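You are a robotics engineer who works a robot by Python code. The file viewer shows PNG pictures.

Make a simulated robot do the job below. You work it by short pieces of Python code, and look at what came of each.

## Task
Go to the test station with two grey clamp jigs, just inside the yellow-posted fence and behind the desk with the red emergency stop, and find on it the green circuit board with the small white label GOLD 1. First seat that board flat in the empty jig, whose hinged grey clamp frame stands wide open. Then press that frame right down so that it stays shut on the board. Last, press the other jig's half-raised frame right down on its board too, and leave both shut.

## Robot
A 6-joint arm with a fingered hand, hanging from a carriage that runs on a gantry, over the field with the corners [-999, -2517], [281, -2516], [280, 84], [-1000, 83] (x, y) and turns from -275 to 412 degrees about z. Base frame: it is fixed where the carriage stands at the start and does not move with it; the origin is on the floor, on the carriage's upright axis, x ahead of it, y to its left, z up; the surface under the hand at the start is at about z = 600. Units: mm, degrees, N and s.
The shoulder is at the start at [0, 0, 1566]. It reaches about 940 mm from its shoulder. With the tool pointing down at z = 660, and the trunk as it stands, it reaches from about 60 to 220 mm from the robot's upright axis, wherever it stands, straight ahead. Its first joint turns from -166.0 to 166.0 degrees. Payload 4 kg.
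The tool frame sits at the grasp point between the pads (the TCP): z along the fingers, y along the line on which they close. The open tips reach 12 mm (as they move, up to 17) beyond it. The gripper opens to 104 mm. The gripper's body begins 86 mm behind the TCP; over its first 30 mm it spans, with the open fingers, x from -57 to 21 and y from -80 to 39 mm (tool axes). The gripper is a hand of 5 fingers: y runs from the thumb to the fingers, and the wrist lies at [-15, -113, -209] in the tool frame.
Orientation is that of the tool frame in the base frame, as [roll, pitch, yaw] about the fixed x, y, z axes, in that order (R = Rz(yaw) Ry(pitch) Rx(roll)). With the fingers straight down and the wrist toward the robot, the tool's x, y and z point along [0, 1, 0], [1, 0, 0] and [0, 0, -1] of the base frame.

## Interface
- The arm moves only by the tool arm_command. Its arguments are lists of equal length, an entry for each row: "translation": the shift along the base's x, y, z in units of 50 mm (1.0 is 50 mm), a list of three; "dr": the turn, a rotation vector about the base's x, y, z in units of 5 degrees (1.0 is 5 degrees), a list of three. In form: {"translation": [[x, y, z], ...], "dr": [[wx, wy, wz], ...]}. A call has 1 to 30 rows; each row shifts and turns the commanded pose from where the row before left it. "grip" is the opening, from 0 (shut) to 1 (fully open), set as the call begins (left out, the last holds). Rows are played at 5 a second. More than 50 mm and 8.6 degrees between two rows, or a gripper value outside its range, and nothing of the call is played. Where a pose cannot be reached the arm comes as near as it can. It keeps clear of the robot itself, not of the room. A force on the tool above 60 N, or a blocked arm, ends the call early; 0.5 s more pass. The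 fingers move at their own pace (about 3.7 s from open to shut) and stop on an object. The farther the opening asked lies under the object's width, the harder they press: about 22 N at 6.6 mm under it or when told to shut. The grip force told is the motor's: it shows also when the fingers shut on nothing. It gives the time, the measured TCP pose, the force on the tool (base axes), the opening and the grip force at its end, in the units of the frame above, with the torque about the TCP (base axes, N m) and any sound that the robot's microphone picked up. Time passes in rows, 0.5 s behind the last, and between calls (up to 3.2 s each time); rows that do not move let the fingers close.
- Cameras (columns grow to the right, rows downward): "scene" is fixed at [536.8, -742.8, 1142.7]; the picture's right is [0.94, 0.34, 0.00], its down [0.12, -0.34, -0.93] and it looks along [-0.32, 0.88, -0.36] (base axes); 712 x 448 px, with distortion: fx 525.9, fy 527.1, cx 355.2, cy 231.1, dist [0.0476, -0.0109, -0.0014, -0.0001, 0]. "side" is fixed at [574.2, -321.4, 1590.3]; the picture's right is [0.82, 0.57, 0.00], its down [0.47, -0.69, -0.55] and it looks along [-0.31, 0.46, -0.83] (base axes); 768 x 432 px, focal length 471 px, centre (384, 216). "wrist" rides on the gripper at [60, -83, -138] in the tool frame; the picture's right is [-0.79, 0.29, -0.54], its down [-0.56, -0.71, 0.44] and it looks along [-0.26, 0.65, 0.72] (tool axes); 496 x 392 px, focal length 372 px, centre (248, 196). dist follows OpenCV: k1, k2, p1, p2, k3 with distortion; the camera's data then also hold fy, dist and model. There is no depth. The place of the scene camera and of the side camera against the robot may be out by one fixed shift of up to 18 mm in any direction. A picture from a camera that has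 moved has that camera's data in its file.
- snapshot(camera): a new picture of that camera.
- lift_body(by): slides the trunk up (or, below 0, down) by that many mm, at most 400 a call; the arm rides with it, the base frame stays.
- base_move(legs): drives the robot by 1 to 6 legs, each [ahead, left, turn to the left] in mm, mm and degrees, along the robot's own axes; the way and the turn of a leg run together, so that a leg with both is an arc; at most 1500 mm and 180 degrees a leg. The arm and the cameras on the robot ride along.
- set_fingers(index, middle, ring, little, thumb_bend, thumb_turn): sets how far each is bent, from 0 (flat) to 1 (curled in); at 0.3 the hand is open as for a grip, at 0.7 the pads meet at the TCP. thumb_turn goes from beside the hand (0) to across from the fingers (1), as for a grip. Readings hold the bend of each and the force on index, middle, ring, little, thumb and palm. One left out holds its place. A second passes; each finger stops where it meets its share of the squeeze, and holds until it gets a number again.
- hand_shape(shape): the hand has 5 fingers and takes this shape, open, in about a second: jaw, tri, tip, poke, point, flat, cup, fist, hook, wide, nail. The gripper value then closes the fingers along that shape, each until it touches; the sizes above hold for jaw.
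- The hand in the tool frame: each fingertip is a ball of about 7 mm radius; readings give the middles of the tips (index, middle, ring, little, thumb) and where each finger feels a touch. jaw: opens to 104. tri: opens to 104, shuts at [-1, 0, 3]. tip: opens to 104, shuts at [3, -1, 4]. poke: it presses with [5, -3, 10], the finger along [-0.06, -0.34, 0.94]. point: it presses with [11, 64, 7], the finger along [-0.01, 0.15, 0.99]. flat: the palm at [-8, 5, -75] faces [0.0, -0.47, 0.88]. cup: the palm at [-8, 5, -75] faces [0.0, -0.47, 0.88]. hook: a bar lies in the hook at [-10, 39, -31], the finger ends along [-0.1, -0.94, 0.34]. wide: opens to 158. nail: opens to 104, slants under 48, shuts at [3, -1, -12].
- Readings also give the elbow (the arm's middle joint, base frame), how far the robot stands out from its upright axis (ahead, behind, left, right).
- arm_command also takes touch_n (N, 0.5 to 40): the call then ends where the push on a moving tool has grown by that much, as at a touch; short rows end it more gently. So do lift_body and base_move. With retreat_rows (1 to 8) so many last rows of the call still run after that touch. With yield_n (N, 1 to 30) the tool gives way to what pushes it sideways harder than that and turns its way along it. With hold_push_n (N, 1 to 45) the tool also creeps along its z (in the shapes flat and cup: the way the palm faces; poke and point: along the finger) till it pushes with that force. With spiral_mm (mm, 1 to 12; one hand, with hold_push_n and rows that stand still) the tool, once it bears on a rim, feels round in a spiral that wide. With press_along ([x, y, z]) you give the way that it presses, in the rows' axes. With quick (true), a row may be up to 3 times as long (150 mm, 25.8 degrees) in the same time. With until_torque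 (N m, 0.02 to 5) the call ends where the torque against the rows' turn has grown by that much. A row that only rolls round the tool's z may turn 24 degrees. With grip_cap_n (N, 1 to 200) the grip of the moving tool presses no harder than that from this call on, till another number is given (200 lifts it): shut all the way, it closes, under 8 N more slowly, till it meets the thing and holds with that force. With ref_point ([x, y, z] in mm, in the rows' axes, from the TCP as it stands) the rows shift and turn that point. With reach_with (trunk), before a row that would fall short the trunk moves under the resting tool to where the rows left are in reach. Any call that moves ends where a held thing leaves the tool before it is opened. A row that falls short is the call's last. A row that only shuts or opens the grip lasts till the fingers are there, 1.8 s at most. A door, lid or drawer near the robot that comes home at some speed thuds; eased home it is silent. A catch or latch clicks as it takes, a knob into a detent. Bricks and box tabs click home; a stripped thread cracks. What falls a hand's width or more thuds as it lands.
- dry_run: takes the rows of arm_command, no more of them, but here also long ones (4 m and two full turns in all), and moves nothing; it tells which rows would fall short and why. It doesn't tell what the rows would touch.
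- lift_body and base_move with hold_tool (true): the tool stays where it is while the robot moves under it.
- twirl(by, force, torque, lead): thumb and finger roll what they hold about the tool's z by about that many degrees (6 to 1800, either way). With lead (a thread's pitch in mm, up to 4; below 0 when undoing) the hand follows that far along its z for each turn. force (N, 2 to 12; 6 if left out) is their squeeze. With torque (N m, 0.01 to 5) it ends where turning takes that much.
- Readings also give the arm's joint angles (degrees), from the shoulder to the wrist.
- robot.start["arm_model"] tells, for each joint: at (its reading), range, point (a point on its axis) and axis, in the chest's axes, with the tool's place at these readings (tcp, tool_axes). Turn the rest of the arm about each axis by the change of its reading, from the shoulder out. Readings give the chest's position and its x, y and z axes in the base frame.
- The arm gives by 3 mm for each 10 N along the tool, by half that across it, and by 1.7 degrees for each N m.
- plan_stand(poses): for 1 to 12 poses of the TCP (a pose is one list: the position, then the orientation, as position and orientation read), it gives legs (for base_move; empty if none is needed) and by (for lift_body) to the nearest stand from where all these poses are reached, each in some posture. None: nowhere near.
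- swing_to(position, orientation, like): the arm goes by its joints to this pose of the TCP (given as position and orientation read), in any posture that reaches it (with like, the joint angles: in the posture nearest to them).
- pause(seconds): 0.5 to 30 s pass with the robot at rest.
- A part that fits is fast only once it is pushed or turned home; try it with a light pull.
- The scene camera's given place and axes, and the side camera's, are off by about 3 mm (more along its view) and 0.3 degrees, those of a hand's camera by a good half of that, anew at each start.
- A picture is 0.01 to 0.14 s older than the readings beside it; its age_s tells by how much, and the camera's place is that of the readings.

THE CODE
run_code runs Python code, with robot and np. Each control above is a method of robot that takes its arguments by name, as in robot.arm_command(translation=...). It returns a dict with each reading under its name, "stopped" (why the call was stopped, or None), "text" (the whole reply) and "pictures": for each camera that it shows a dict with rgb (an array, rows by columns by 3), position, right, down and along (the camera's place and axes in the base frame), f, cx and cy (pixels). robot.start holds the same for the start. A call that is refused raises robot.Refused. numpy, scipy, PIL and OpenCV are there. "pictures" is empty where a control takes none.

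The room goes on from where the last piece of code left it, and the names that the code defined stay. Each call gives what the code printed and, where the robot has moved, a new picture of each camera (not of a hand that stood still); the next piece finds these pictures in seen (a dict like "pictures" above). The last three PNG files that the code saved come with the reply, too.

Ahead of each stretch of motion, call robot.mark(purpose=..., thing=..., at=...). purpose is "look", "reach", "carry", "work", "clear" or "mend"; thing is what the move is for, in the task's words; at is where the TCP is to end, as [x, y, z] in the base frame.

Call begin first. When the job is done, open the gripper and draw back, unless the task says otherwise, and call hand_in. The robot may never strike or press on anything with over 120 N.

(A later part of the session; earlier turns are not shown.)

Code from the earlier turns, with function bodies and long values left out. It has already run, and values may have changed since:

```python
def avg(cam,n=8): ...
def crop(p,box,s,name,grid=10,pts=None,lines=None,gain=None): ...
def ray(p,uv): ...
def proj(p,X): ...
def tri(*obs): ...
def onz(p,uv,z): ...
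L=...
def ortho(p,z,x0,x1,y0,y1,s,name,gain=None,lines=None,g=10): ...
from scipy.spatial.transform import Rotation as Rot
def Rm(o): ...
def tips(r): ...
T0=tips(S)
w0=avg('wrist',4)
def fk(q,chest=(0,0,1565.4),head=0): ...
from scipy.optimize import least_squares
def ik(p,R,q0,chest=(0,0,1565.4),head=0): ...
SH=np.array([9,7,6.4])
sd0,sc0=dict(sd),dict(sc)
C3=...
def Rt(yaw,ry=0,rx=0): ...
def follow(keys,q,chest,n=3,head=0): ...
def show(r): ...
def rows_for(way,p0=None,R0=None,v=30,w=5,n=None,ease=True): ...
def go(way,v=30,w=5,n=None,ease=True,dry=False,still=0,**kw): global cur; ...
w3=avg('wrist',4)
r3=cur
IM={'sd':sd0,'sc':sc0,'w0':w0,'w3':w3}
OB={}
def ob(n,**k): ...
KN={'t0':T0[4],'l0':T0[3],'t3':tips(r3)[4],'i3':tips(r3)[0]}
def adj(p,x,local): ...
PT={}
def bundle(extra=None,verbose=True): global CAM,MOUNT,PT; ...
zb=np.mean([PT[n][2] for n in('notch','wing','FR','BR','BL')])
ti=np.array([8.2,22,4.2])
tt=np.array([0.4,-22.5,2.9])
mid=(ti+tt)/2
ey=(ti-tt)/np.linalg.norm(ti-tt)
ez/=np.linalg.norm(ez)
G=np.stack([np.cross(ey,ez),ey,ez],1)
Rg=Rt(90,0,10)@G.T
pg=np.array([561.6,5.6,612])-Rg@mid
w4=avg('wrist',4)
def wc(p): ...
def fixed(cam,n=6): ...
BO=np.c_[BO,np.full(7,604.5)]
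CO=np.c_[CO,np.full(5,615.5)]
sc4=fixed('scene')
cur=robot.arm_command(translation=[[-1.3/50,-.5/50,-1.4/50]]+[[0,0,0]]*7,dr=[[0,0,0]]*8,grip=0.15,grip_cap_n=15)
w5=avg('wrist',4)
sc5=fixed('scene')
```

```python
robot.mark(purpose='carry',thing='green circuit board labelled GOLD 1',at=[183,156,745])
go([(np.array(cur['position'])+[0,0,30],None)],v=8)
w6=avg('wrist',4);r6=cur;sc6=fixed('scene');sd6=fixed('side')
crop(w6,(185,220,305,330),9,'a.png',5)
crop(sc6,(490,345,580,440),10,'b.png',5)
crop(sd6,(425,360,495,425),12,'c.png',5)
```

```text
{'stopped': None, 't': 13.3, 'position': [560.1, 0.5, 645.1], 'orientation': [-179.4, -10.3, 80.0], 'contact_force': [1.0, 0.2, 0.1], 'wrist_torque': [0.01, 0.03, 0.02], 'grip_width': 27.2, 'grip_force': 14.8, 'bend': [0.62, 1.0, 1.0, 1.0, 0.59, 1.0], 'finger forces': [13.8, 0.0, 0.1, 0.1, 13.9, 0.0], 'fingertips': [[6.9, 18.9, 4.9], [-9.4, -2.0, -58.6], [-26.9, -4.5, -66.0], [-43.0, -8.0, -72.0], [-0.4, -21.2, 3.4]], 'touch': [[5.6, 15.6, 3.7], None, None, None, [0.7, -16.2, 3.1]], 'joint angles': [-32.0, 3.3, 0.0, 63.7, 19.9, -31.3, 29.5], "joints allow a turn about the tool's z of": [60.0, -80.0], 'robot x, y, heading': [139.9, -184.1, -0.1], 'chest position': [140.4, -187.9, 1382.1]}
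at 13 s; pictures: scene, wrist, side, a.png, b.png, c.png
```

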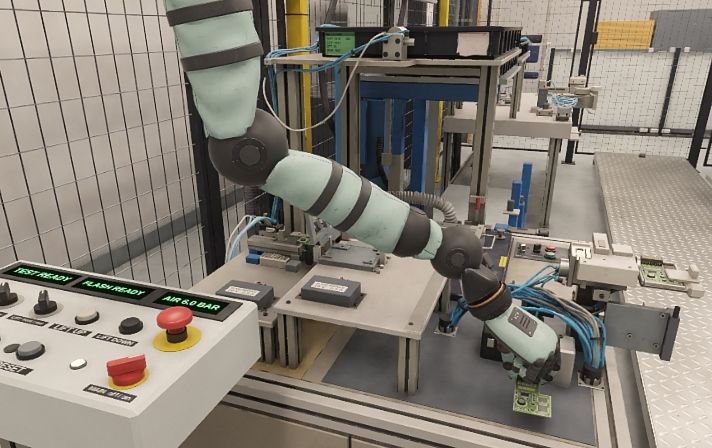

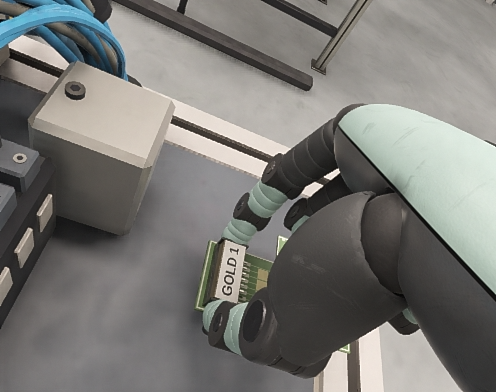

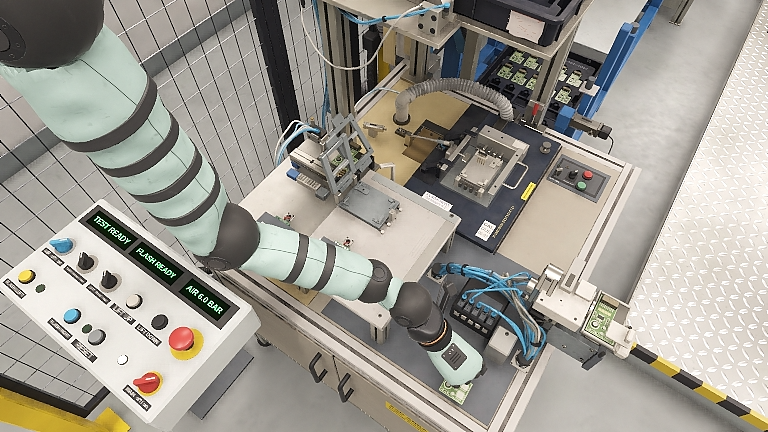

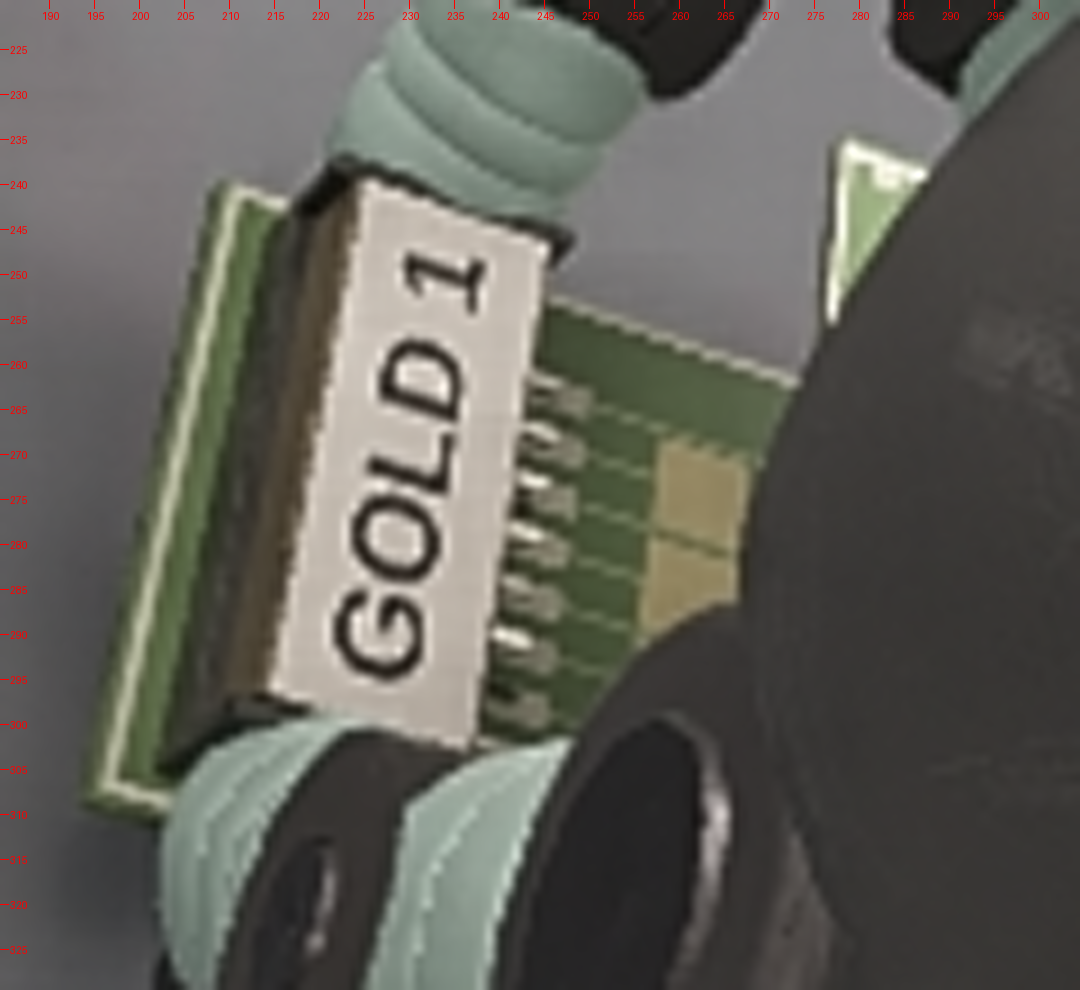

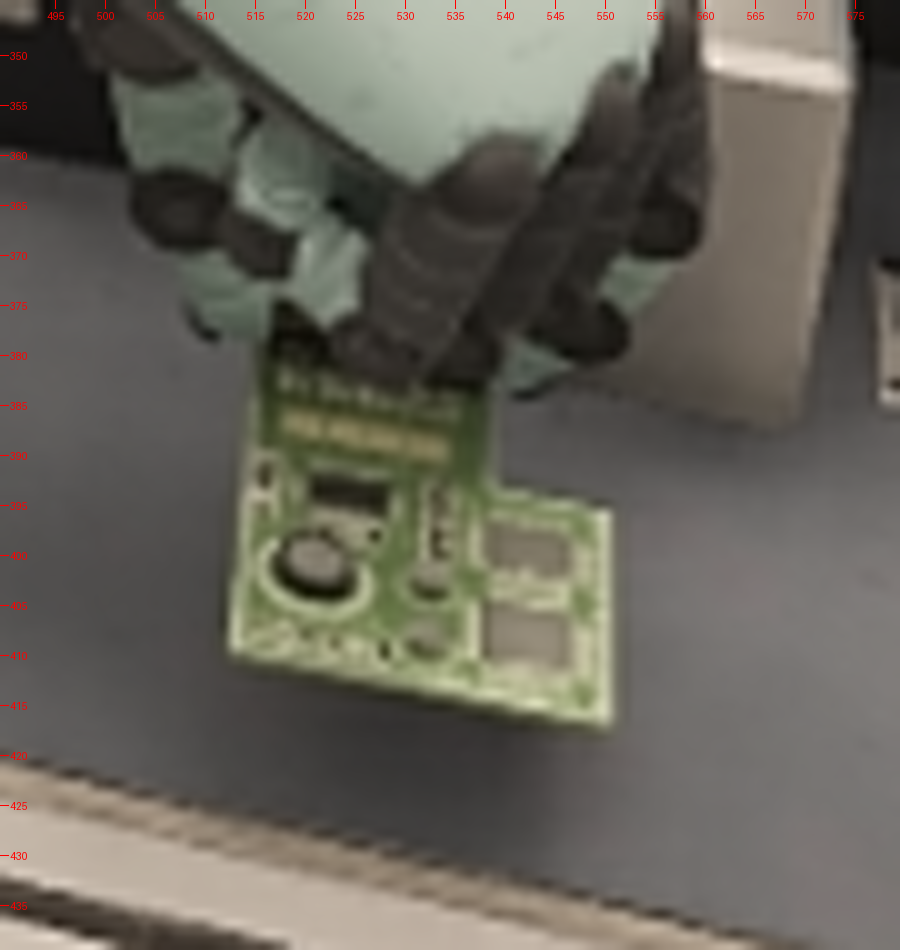

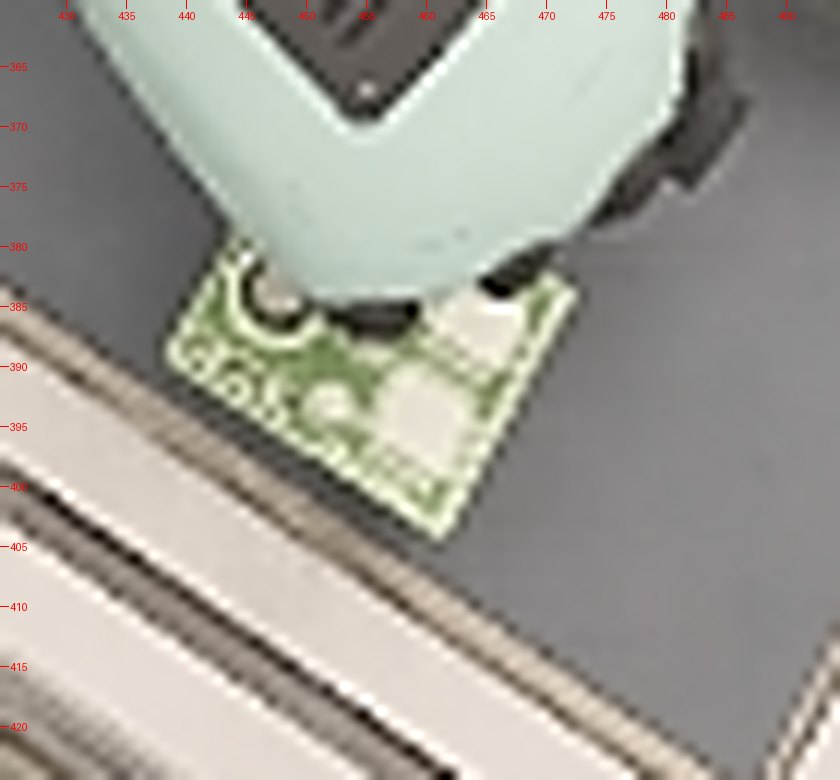

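```python
IM['w4']=w4
ob('BL',w4=(193.8,309.8));ob('BR',w4=(209.2,242.2));ob('wing',w4=(278.7,237.8));ob('boxhole',w4=(79,33))
for n,a,b in [('La',(145.8,277.3),(223.3,242)),('Lb',(161.5,282.4),(244.7,249.7)),('Lc',(148.3,322.7),(236.3,304.2)),('Ld',(132.1,317.9),(212.2,296.8))]: ob(n,w3=a,w4=b)
del OB['boxhole']['w4']
def ex1(P):
    z=np.array([P[n][2] for n in('notch','wing','FR','FL','BR','BL')]);l=np.array([P[n] for n in('La','Lb','Lc','Ld')])
    return np.r_[(z-z.mean())/.15,(l[:,2]-l[:,2].mean())/.15,(l.mean(0)-P['label'])/.3]
bundle(ex1)
BM={n:PT[n].copy() for n in('BL','BR','notch','wing','FR','FL','La','Lb','Lc','Ld','chip','label')}
B0=np.array([(BM['BL'][0]+BM['FL'][0])/2,(BM['BL'][1]+BM['BR'][1])/2,BM['BL'][2]])
BM={n:v-B0 for n,v in BM.items()}
OUT=np.array([BM[n] for n in('BL','BR','notch','wing','FR','FL','BL')]);LAB=np.array([BM[n] for n in('La','Lb','Lc','Ld','La')])
def fitboard(obs,p0,R0):
    def f(x):
        R=Rot.from_rotvec(x[3:]).as_matrix()@R0
        return np.concatenate([(proj(c,x[:3]+R@BM[n])[0]-uv)*wt for c,d,wt in obs for n,uv in d.items()])
    s=least_squares(f,np.r_[p0,0,0,0],x_scale=[1,1,1,.01,.01,.01]);R=Rot.from_rotvec(s.x[3:]).as_matrix()@R0
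    print('board',s.x[:3],Rot.from_matrix(R).as_euler('xyz',degrees=True),'rms',np.sqrt((s.fun**2).mean()).round(2));return s.x[:3],R
W6=dict(BR=(209.2,239.3),BL=(194.3,308.4),wing=(278.1,234.7),La=(224.8,239.3),Lb=(245.9,246.2),Lc=(236.9,302.6),Ld=(214.3,296.5))
pb,Rb=fitboard([(wc(w6),W6,1),(CAM['sc'],dict(FL=(512.3,409.8),FR=(550.7,416.9),wing=(550.7,395.6),notch=(539,393.3)),1),(CAM['sd'],dict(FL=(438.1,389.1),FR=(461.2,404.8),wing=(472.7,383.6)),1)],B0+[0,0,30],np.eye(3))
Rh=Rm(r6['orientation']);pbt=Rh.T@(pb-r6['position']);Rbt=Rh.T@Rb
print(B0,'tips in board frame',(tips(r6)[[0,4]]-pb)@Rb)
cur=robot.lift_body(by=115);show(cur)
```

```text
sd rms 0.17 []
sc rms 0.15 []
w0 rms 0.09 []
w3 rms 0.21 []
w4 rms 0.17 []
[8.63, 5.72, 8.35, 2.33, -1.88, 2.1, -0.07, -0.02, -0.1, -1.74, 2.3, -1.54, -0.02, 0.05, 0.08, -0.1, -0.16, -1.26, 0.12, 0.18, -0.11]
h1 [625.6 135.3 793.3]
h2 [655.4 154.4 793.5]
h3 [690.9 135.5 793.3]
notch [579.7 -22.2 604.6]
wing [596.4 -21.6 604.7]
FR [596.5 -67.4 604.6]
FL [544.5 -67.9 604.6]
BR [579.6  16.  604.7]
BL [544.4  15.9 604.6]
label [561.8   5.9 615.5]
chip [559.5 -30.  606. ]
boxhole [604.1  93.8 672.4]
plateFR [267.2 124.6 732.2]
plateFL [155.7 125.  731.2]
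hole [180.3 186.8 737.4]
post top [273.8 165.  751.6]
knob1 [276.6 124.5 726. ]
knob2 [276.7 148.7 725.9]
knob3 [276.3 195.5 726.7]
hingeF [148.7 135.8 753.2]
hingeB [150.3 195.  752.8]
cap2 [ 68.8 236.9 721.7]
table hole [170.4 -36.8 721.7]
t0 [ 453.4  210.2 1089.4]
l0 [ 566.8  155.4 1109.1]
t3 [521.1 -16.1 712.9]
i3 [583.5 -17.6 711.4]
La [575.9  11.7 615.5]
Lb [575.8   0.4 615.5]
Lc [548.    0.3 615.5]
Ld [548.1  11.4 615.5]
board [543.2  15.8 635.4] [ 2.7 -1.2  1. ] rms 0.35
[544.4  16.  604.6] tips in board frame [[ 36.7 -11.4   5.7]
 [ -4.  -11.    7.1]]
{'stopped': None, 't': 15.3, 'position': [561.0, 1.0, 758.0], 'orientation': [-179.4, -10.3, 80.0], 'contact_force': [-0.1, -0.9, -0.2], 'wrist_torque': [-0.01, -0.01, -0.02], 'grip_width': 27.2, 'grip_force': 14.9, 'bend': [0.62, 1.0, 1.0, 1.0, 0.59, 1.0], 'finger forces': [13.7, 0.1, 0.0, 0.1, 13.8, 0.1], 'fingertips': [[6.9, 18.9, 4.9], [-9.4, -2.0, -58.6], [-26.9, -4.5, -66.0], [-43.0, -8.0, -72.0], [-0.4, -21.2, 3.4]], 'touch': [[6.2, 15.5, 4.1], None, None, None, [1.3, -15.6, 2.8]], 'joint angles': [-32.0, 3.4, 0.0, 63.7, 19.8, -31.3, 29.5], 'robot x, y, heading': [139.9, -184.1, -0.1], 'chest position': [140.1, -188.6, 1495.4]}
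at 15 s; pictures: scene, wrist, side
```

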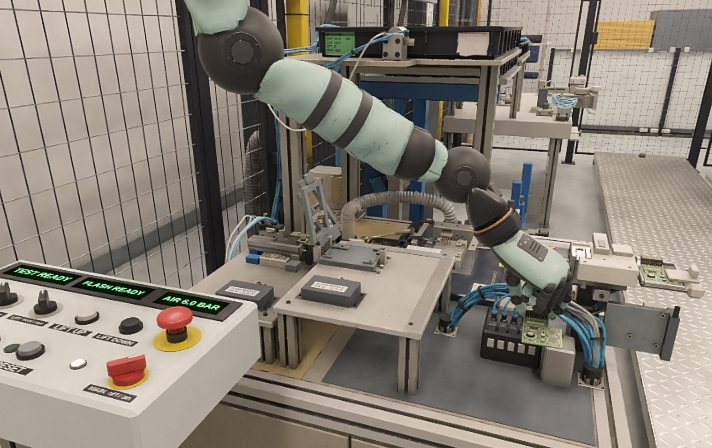

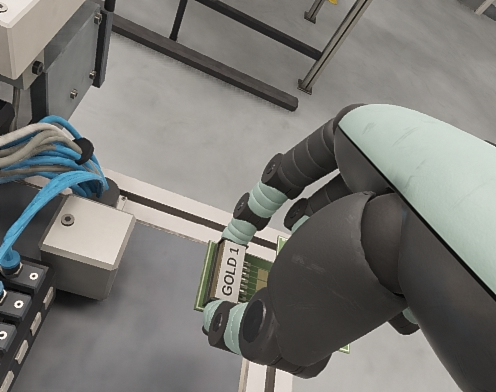

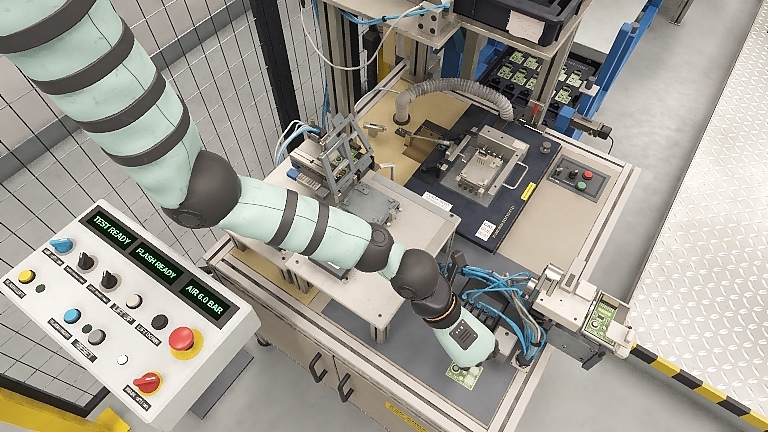

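```python
w7=avg('wrist',3);r7=cur
Rh=Rm(cur['orientation']);CAMT=(Rh.T@(w7['position']-cur['position']),Rh.T@np.stack([w7['right'],w7['down'],w7['along']],1))
def wcam(p,R):
    A=R@CAMT[1];return dict(position=np.array(p)+R@CAMT[0],right=A[:,0],down=A[:,1],along=A[:,2],f=371.5,cx=248,cy=196)
Rp=Rm([0,0,90])@Rbt.T;pp=np.array([168,139,735.5])-Rp@pbt
print(pp,Rot.from_matrix(Rp).as_euler('xyz',degrees=True),wcam(pp,Rp)['position'])
K=[[155,124,733],[267,124,733],[267,205,733],[155,205,733],[124,126,870],[124,204,870],[80,240,868],[15,250,740]]
for p in [(330,110,810),(300,120,810),(280,130,800),(290,100,840),(260,100,820),(240,100,830)]:
    print(p,proj(wcam(p,Rp),K).round(0).tolist())
go([((500,15,792),Rot.from_euler('z',20,degrees=True).as_matrix()@Rh),((285,110,815),Rp)],dry=True,v=25);
```

```text
[183.1 155.8 745.6] [-178.7   -7.5  168.9] [126.3  85.9 894.2]
(330, 110, 810) [[-131.0, 200.0], [93.0, 266.0], [135.0, 163.0], [-38.0, 97.0], [-533.0, -183.0], [-208.0, -230.0], [-272.0, -318.0], [-260.0, -63.0]]
(300, 120, 810) [[-76.0, 236.0], [137.0, 296.0], [171.0, 189.0], [5.0, 127.0], [-388.0, -84.0], [-123.0, -166.0], [-192.0, -257.0], [-211.0, -29.0]]
(280, 130, 800) [[-48.0, 258.0], [169.0, 318.0], [199.0, 203.0], [30.0, 141.0], [-349.0, -62.0], [-82.0, -158.0], [-158.0, -256.0], [-191.0, -19.0]]
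(290, 100, 840) [[-25.0, 233.0], [151.0, 285.0], [179.0, 193.0], [36.0, 139.0], [-187.0, 14.0], [-41.0, -78.0], [-100.0, -154.0], [-146.0, 7.0]]
(260, 100, 820) [[26.0, 235.0], [201.0, 289.0], [222.0, 194.0], [80.0, 139.0], [-94.0, 5.0], [32.0, -88.0], [-34.0, -167.0], [-105.0, 3.0]]
(240, 100, 830) [[60.0, 252.0], [222.0, 301.0], [239.0, 208.0], [106.0, 157.0], [-16.0, 62.0], [78.0, -39.0], [15.0, -115.0], [-68.0, 30.0]]
every row is in reach
fingertips at the last pose, as now bent (base frame): [[280.0, 130.0, 812.0], [301.0, 106.0, 873.0], [318.0, 100.0, 878.0], [334.0, 94.0, 881.0], [280.0, 90.0, 813.0]]
at 15 s; pictures: scene, wrist, side
```

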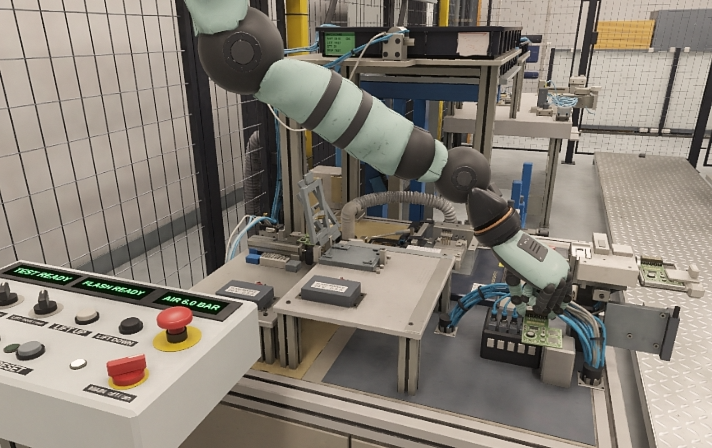

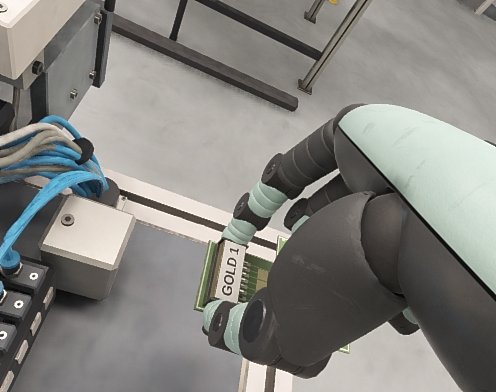

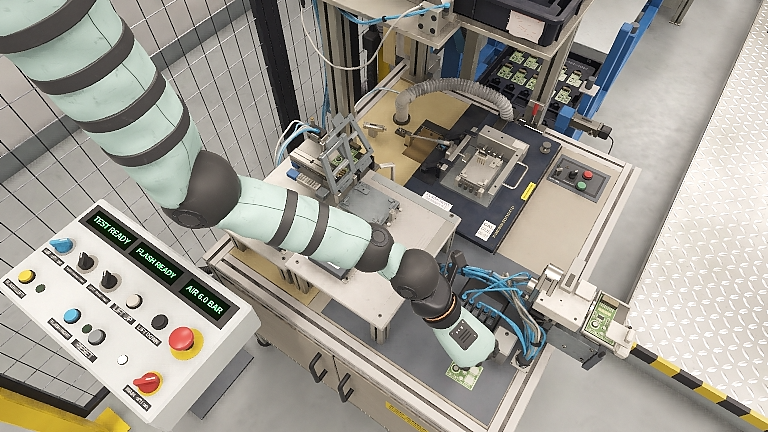

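```python
robot.mark(purpose='carry',thing='green circuit board labelled GOLD 1',at=pp.tolist())
go([((490,22,792),Rot.from_euler('z',22,degrees=True).as_matrix()@Rh),((261,104,816),Rp)],v=25,w=6)
w8=avg('wrist',6);r8=cur;sc8=fixed('scene');sd8=fixed('side')
crop(w8,(0,100,250,320),5,'a.png',10)
ortho(wc(w8),736,140,290,110,220,8,'b.png');
```

```text
{'stopped': None, 't': 19.6, 'position': [260.6, 103.3, 818.3], 'orientation': [-179.0, -7.3, 168.8], 'contact_force': [-0.8, 0.0, -0.3], 'wrist_torque': [-0.03, 0.02, 0.0], 'grip_width': 25.9, 'grip_force': 15.0, 'bend': [0.6, 1.0, 1.0, 1.0, 0.6, 1.0], 'finger forces': [13.1, 0.0, 0.0, 0.1, 13.0, 0.0], 'fingertips': [[6.9, 18.9, 4.9], [-9.4, -2.0, -58.6], [-26.9, -4.5, -66.0], [-43.0, -8.0, -72.0], [-1.0, -19.5, 3.1]], 'touch': [[6.0, 14.6, 3.9], None, None, None, [-0.5, -14.3, 2.5]], 'joint angles': [-38.5, -16.7, 0.0, 94.7, -40.3, -44.8, -0.7], "joints allow a turn about the tool's z of": [80.0, -40.0], 'robot x, y, heading': [139.9, -184.1, -0.1], 'chest position': [140.2, -188.6, 1495.5]}
at 20 s; pictures: scene, wrist, side, a.png, b.png
```

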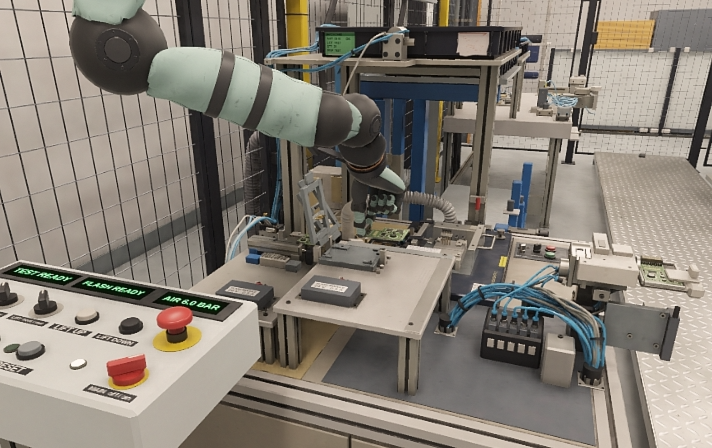

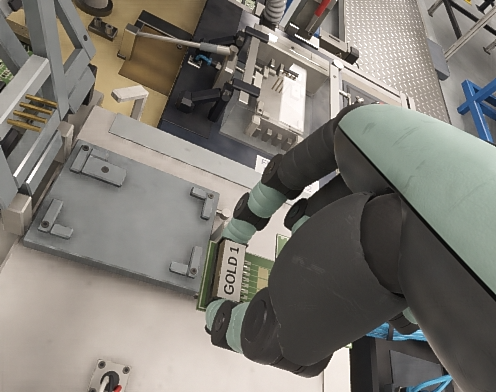

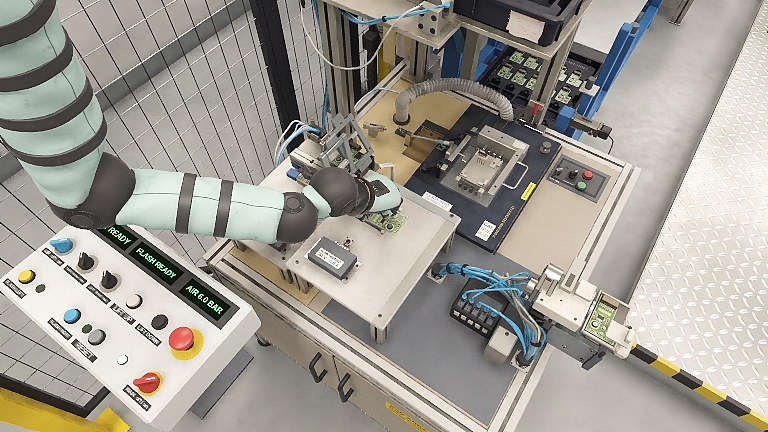

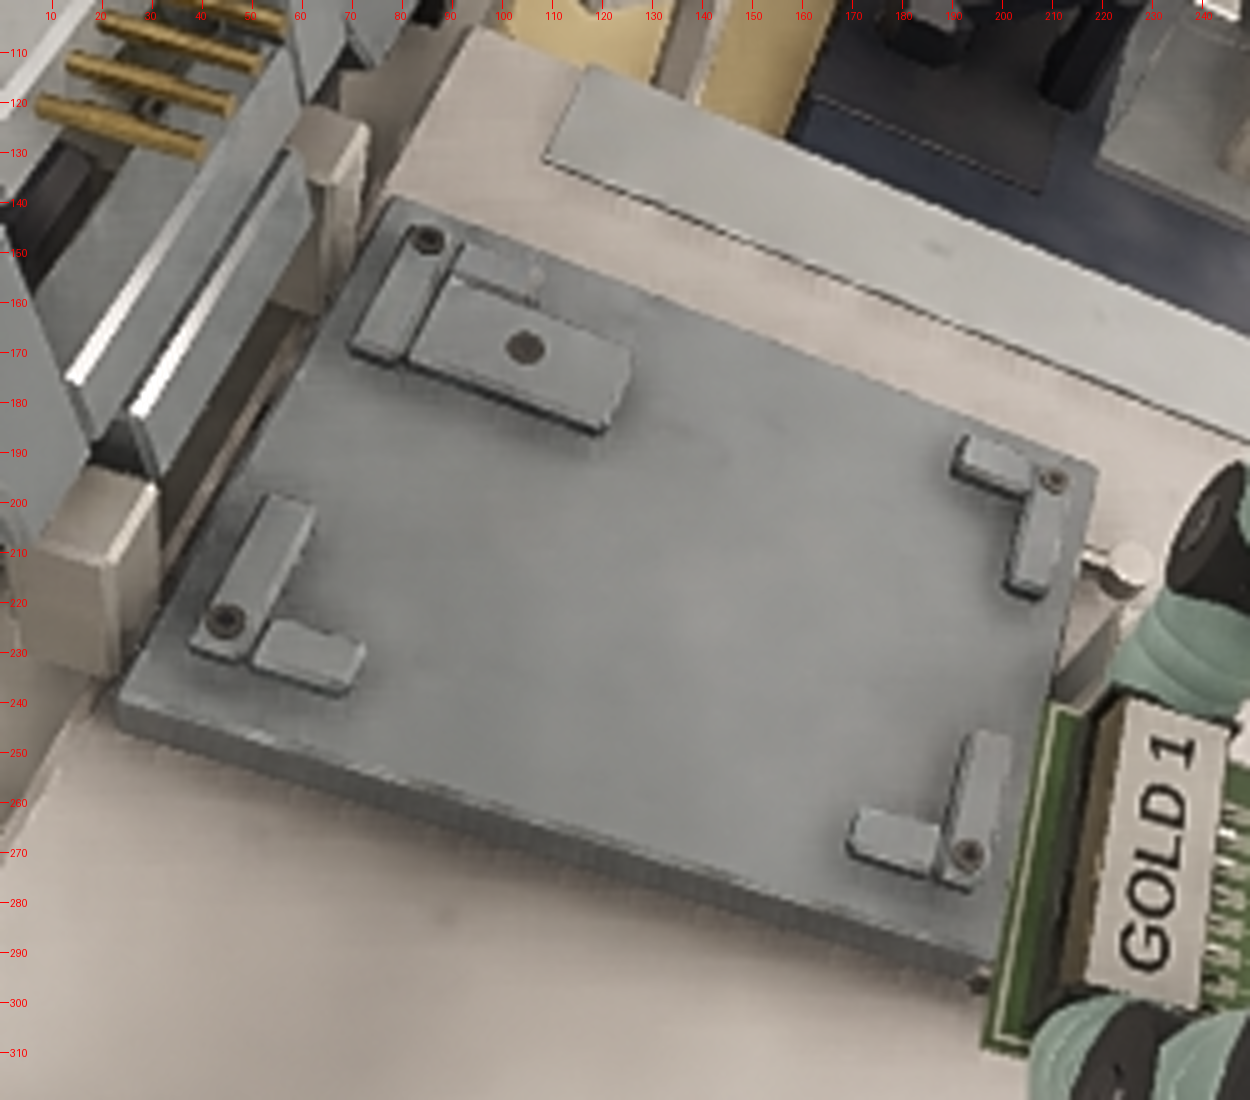

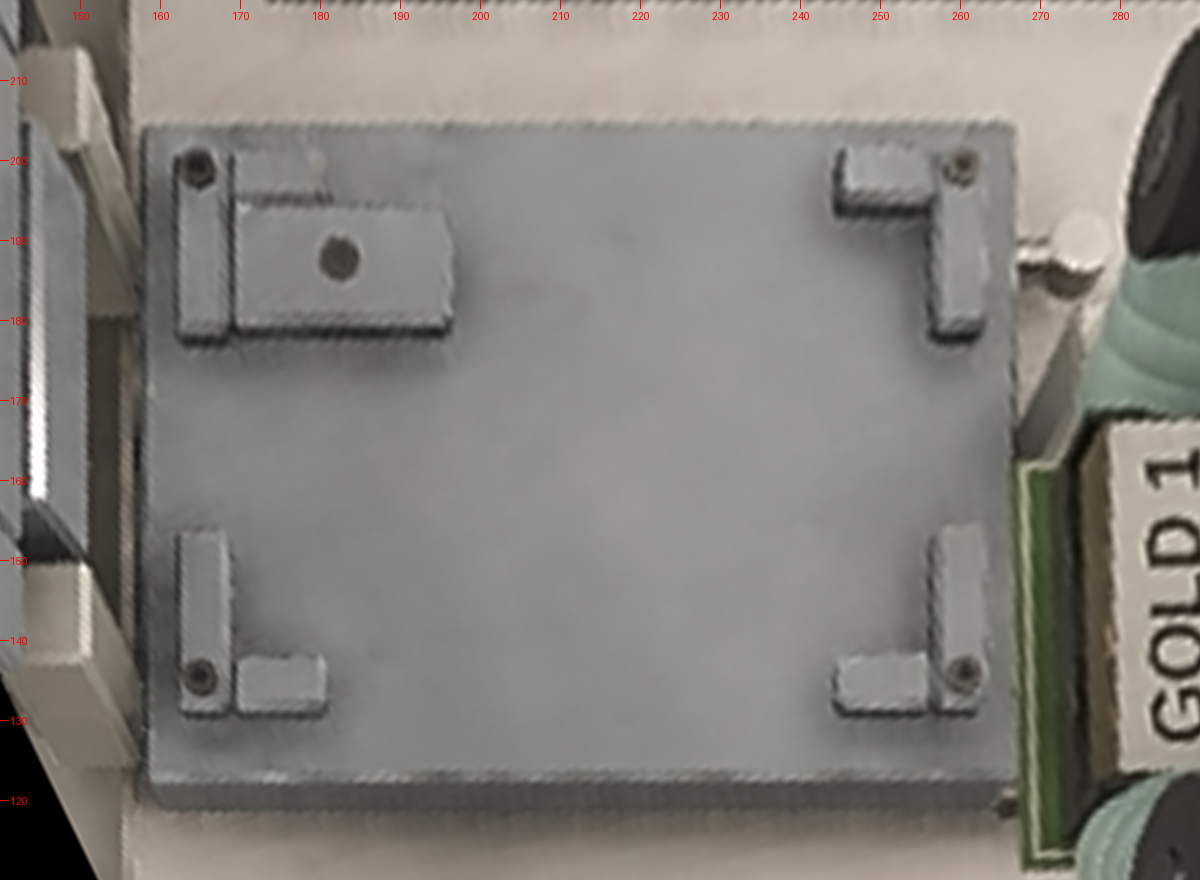

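```python
IM['w8']=w8
ob('hole',w8=(104.5,169));ob('knob3',w8=(225.5,212.5));ob('plateFL',w8=(23,238.5))
ob('s4',w8=(193.1,270.5),sd=(377.8,220.8),sc=(370.2,260.7));ob('s1',w8=(44.8,223.7),sd=(343,200.8),sc=(323.5,253.8));ob('s2',w8=(85,147.5),sd=(359.3,182));ob('s3',w8=(209.8,195.5),sd=(393.7,201.2))
bundle(ex1)
print('pin',tri((CAM['w8'],(40,129.5)),(CAM['sc'],(320.5,218.3)),(CAM['sd'],(340.5,175.7))))
crop(w8,(185,220,305,330),9,'a.png',5)
crop(sc8,(345,195,425,255),13,'b.png',5)
crop(sd8,(360,195,420,245),16,'c.png',5)
```

```text
sd rms 0.17 []
sc rms 0.16 []
w0 rms 0.1 []
w3 rms 0.21 []
w4 rms 0.17 []
w8 rms 0.06 []
[7.77, 6.99, 7.06, 2.51, -1.8, 2.07, -0.11, 0.02, -0.1, -1.95, 2.3, -1.59, 0.02, 0.14, 0.04, -0.43, -0.58, -1.56, 0.13, 0.17, -0.08]
h1 [625.7 135.8 793.3]
h2 [655.6 154.8 793.4]
h3 [691.  135.9 793.3]
notch [579.9 -21.6 604.9]
wing [596.6 -21.  605. ]
FR [596.6 -66.8 604.9]
FL [544.7 -67.2 604.9]
BR [579.8  16.6 605. ]
BL [544.6  16.5 604.9]
label [562.    6.5 615.8]
chip [559.7 -29.4 606.3]
boxhole [604.3  94.4 672.6]
plateFR [268.1 125.  732.3]
plateFL [156.8 124.9 731.5]
hole [181.5 187.1 737.6]
post top [274.7 165.3 751.7]
knob1 [277.4 124.9 726.1]
knob2 [277.6 149.1 726.1]
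knob3 [277.  196.2 726.7]
hingeF [149.9 136.2 753.3]
hingeB [151.5 195.2 752.9]
cap2 [ 70.3 237.  721.9]
table hole [171.2 -35.9 721.6]
t0 [ 453.7  210.2 1089.1]
l0 [ 566.8  155.5 1108.9]
t3 [521.3 -16.  713.1]
i3 [583.7 -17.1 711.6]
La [576.1  12.2 615.8]
Lb [576.    1.  615.8]
Lc [548.2   0.8 615.8]
Ld [548.3  12.  615.8]
s4 [259.2 135.2 738. ]
s1 [164.5 134.6 738.6]
s2 [164.4 196.5 740.1]
s3 [258.5 198.2 737.9]
pin (array([153.9, 148.1, 806.4]), array([1.1, 0.8, 0.4]))
at 20 s; pictures: a.png, b.png, c.png
```

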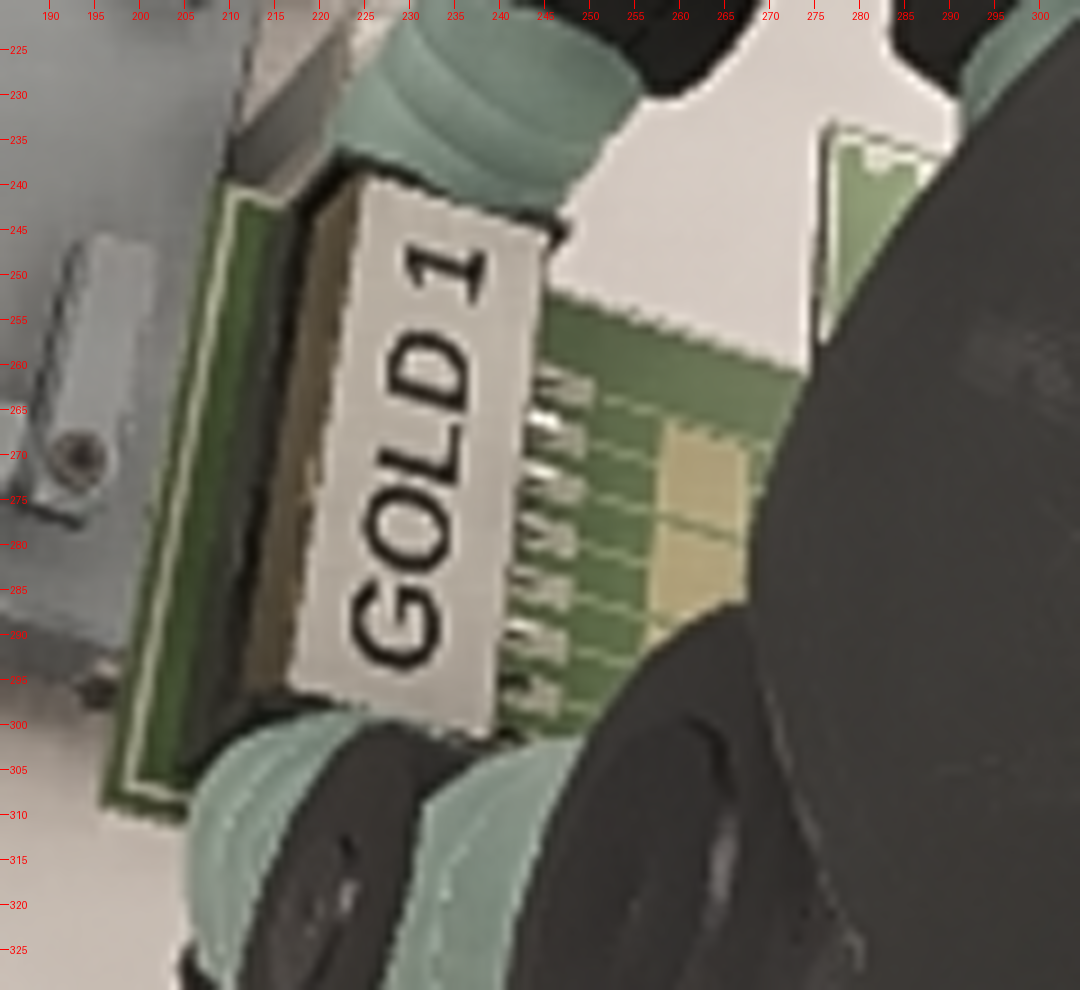

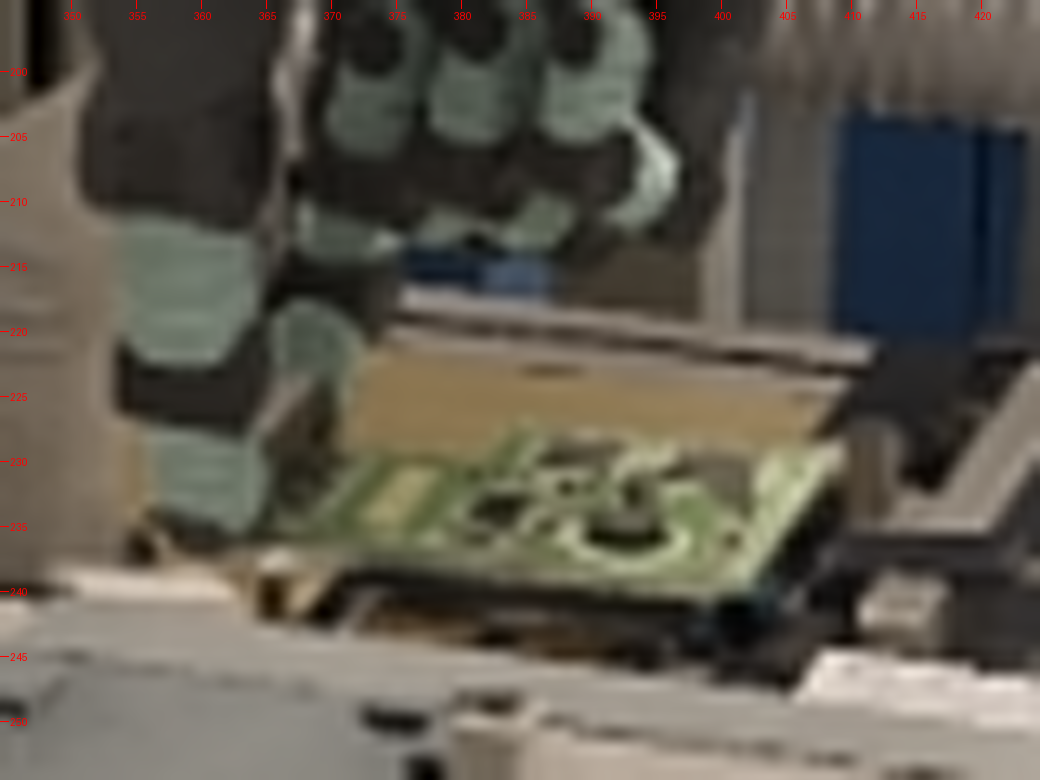

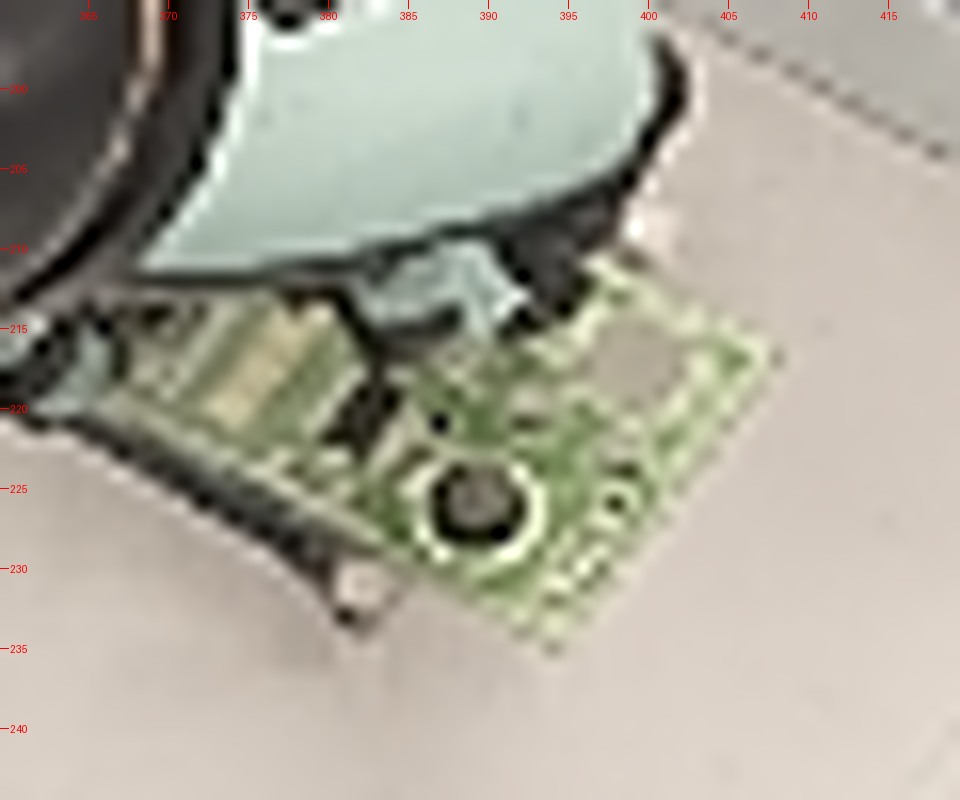

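```python
W8=dict(BR=(209.2,239.2),BL=(195.9,308.7),wing=(276.7,233.2),La=(224.8,238.7),Lb=(245.8,245.2),Lc=(238.9,301.4),Ld=(216.3,295.9))
pb,Rb=fitboard([(CAM['w8'],W8,1),(CAM['sc'],dict(FL=(402.3,240.3),FR=(409.7,229)),1),(CAM['sd'],dict(FL=(394.3,235.3),FR=(408.3,216.8),chip=(382.3,220.3)),1)],np.array([245,87,808.]),Rm([0,0,90]))
Rh=Rm(r8['orientation']);pbt=Rh.T@(pb-r8['position']);Rbt=Rh.T@Rb
SC=np.array([onz(CAM['w8'],OB[n]['w8'],738) for n in('s1','s2','s3','s4')]);print(SC,SC.mean(0))
JC=SC.mean(0);jy=np.degrees(np.arctan2(*((SC[2]+SC[3]-SC[0]-SC[1])[[1,0]])));print(jy)
Rj=Rm([0,0,90+jy]);bc=np.array([26,-41.9,0])
Rp=Rj@Rbt.T;pp=np.array([JC[0],JC[1],734.5])-Rj@bc-Rp@pbt;print(pp,Rot.from_matrix(Rp).as_euler('xyz',degrees=True))
robot.mark(purpose='carry',thing='green circuit board labelled GOLD 1',at=(pp+[0,0,3]).tolist())
go([(pp+[8,-5,42],Rp),(pp+[0,0,18],Rp)],v=14)
w9=avg('wrist',6);r9=cur;sc9=fixed('scene');sd9=fixed('side')
crop(w9,(120,180,310,360),6,'a.png',10)
crop(sc9,(305,215,395,280),13,'b.png',5)
crop(sd9,(335,170,410,240),13,'c.png',5)
```

```text
board [247.7  87.5 806.7] [-0.7  0.2 91.4] rms 0.51
[[164.5 134.9 738. ]
 [164.  198.  738. ]
 [258.5 198.1 738. ]
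 [259.2 135.2 738. ]] [211.5 166.5 738. ]
0.11376510719120629
[183.1 155.9 746. ] [-179.    -8.   167.5]
{'stopped': None, 't': 22.0, 'position': [181.4, 156.9, 762.6], 'orientation': [-178.8, -8.1, 167.8], 'contact_force': [-0.1, -0.5, -0.4], 'wrist_torque': [-0.01, -0.01, 0.03], 'grip_width': 25.9, 'grip_force': 15.1, 'bend': [0.61, 1.0, 1.0, 1.0, 0.6, 1.0], 'finger forces': [13.1, 0.0, 0.1, 0.0, 13.2, 0.0], 'fingertips': [[6.9, 18.9, 4.9], [-9.4, -2.0, -58.6], [-26.9, -4.5, -66.0], [-43.0, -8.0, -72.0], [-0.4, -19.5, 2.7]], 'touch': [[5.4, 15.1, 3.4], None, None, None, [0.9, -14.8, 2.6]], 'joint angles': [-70.4, -13.4, 0.0, 82.3, -13.0, -33.0, 5.9], "joints allow a turn about the tool's z of": [160.0, -90.0], 'robot x, y, heading': [139.9, -184.1, -0.1], 'chest position': [140.1, -188.6, 1495.5]}
at 22 s; pictures: scene, wrist, side, a.png, b.png, c.png
```

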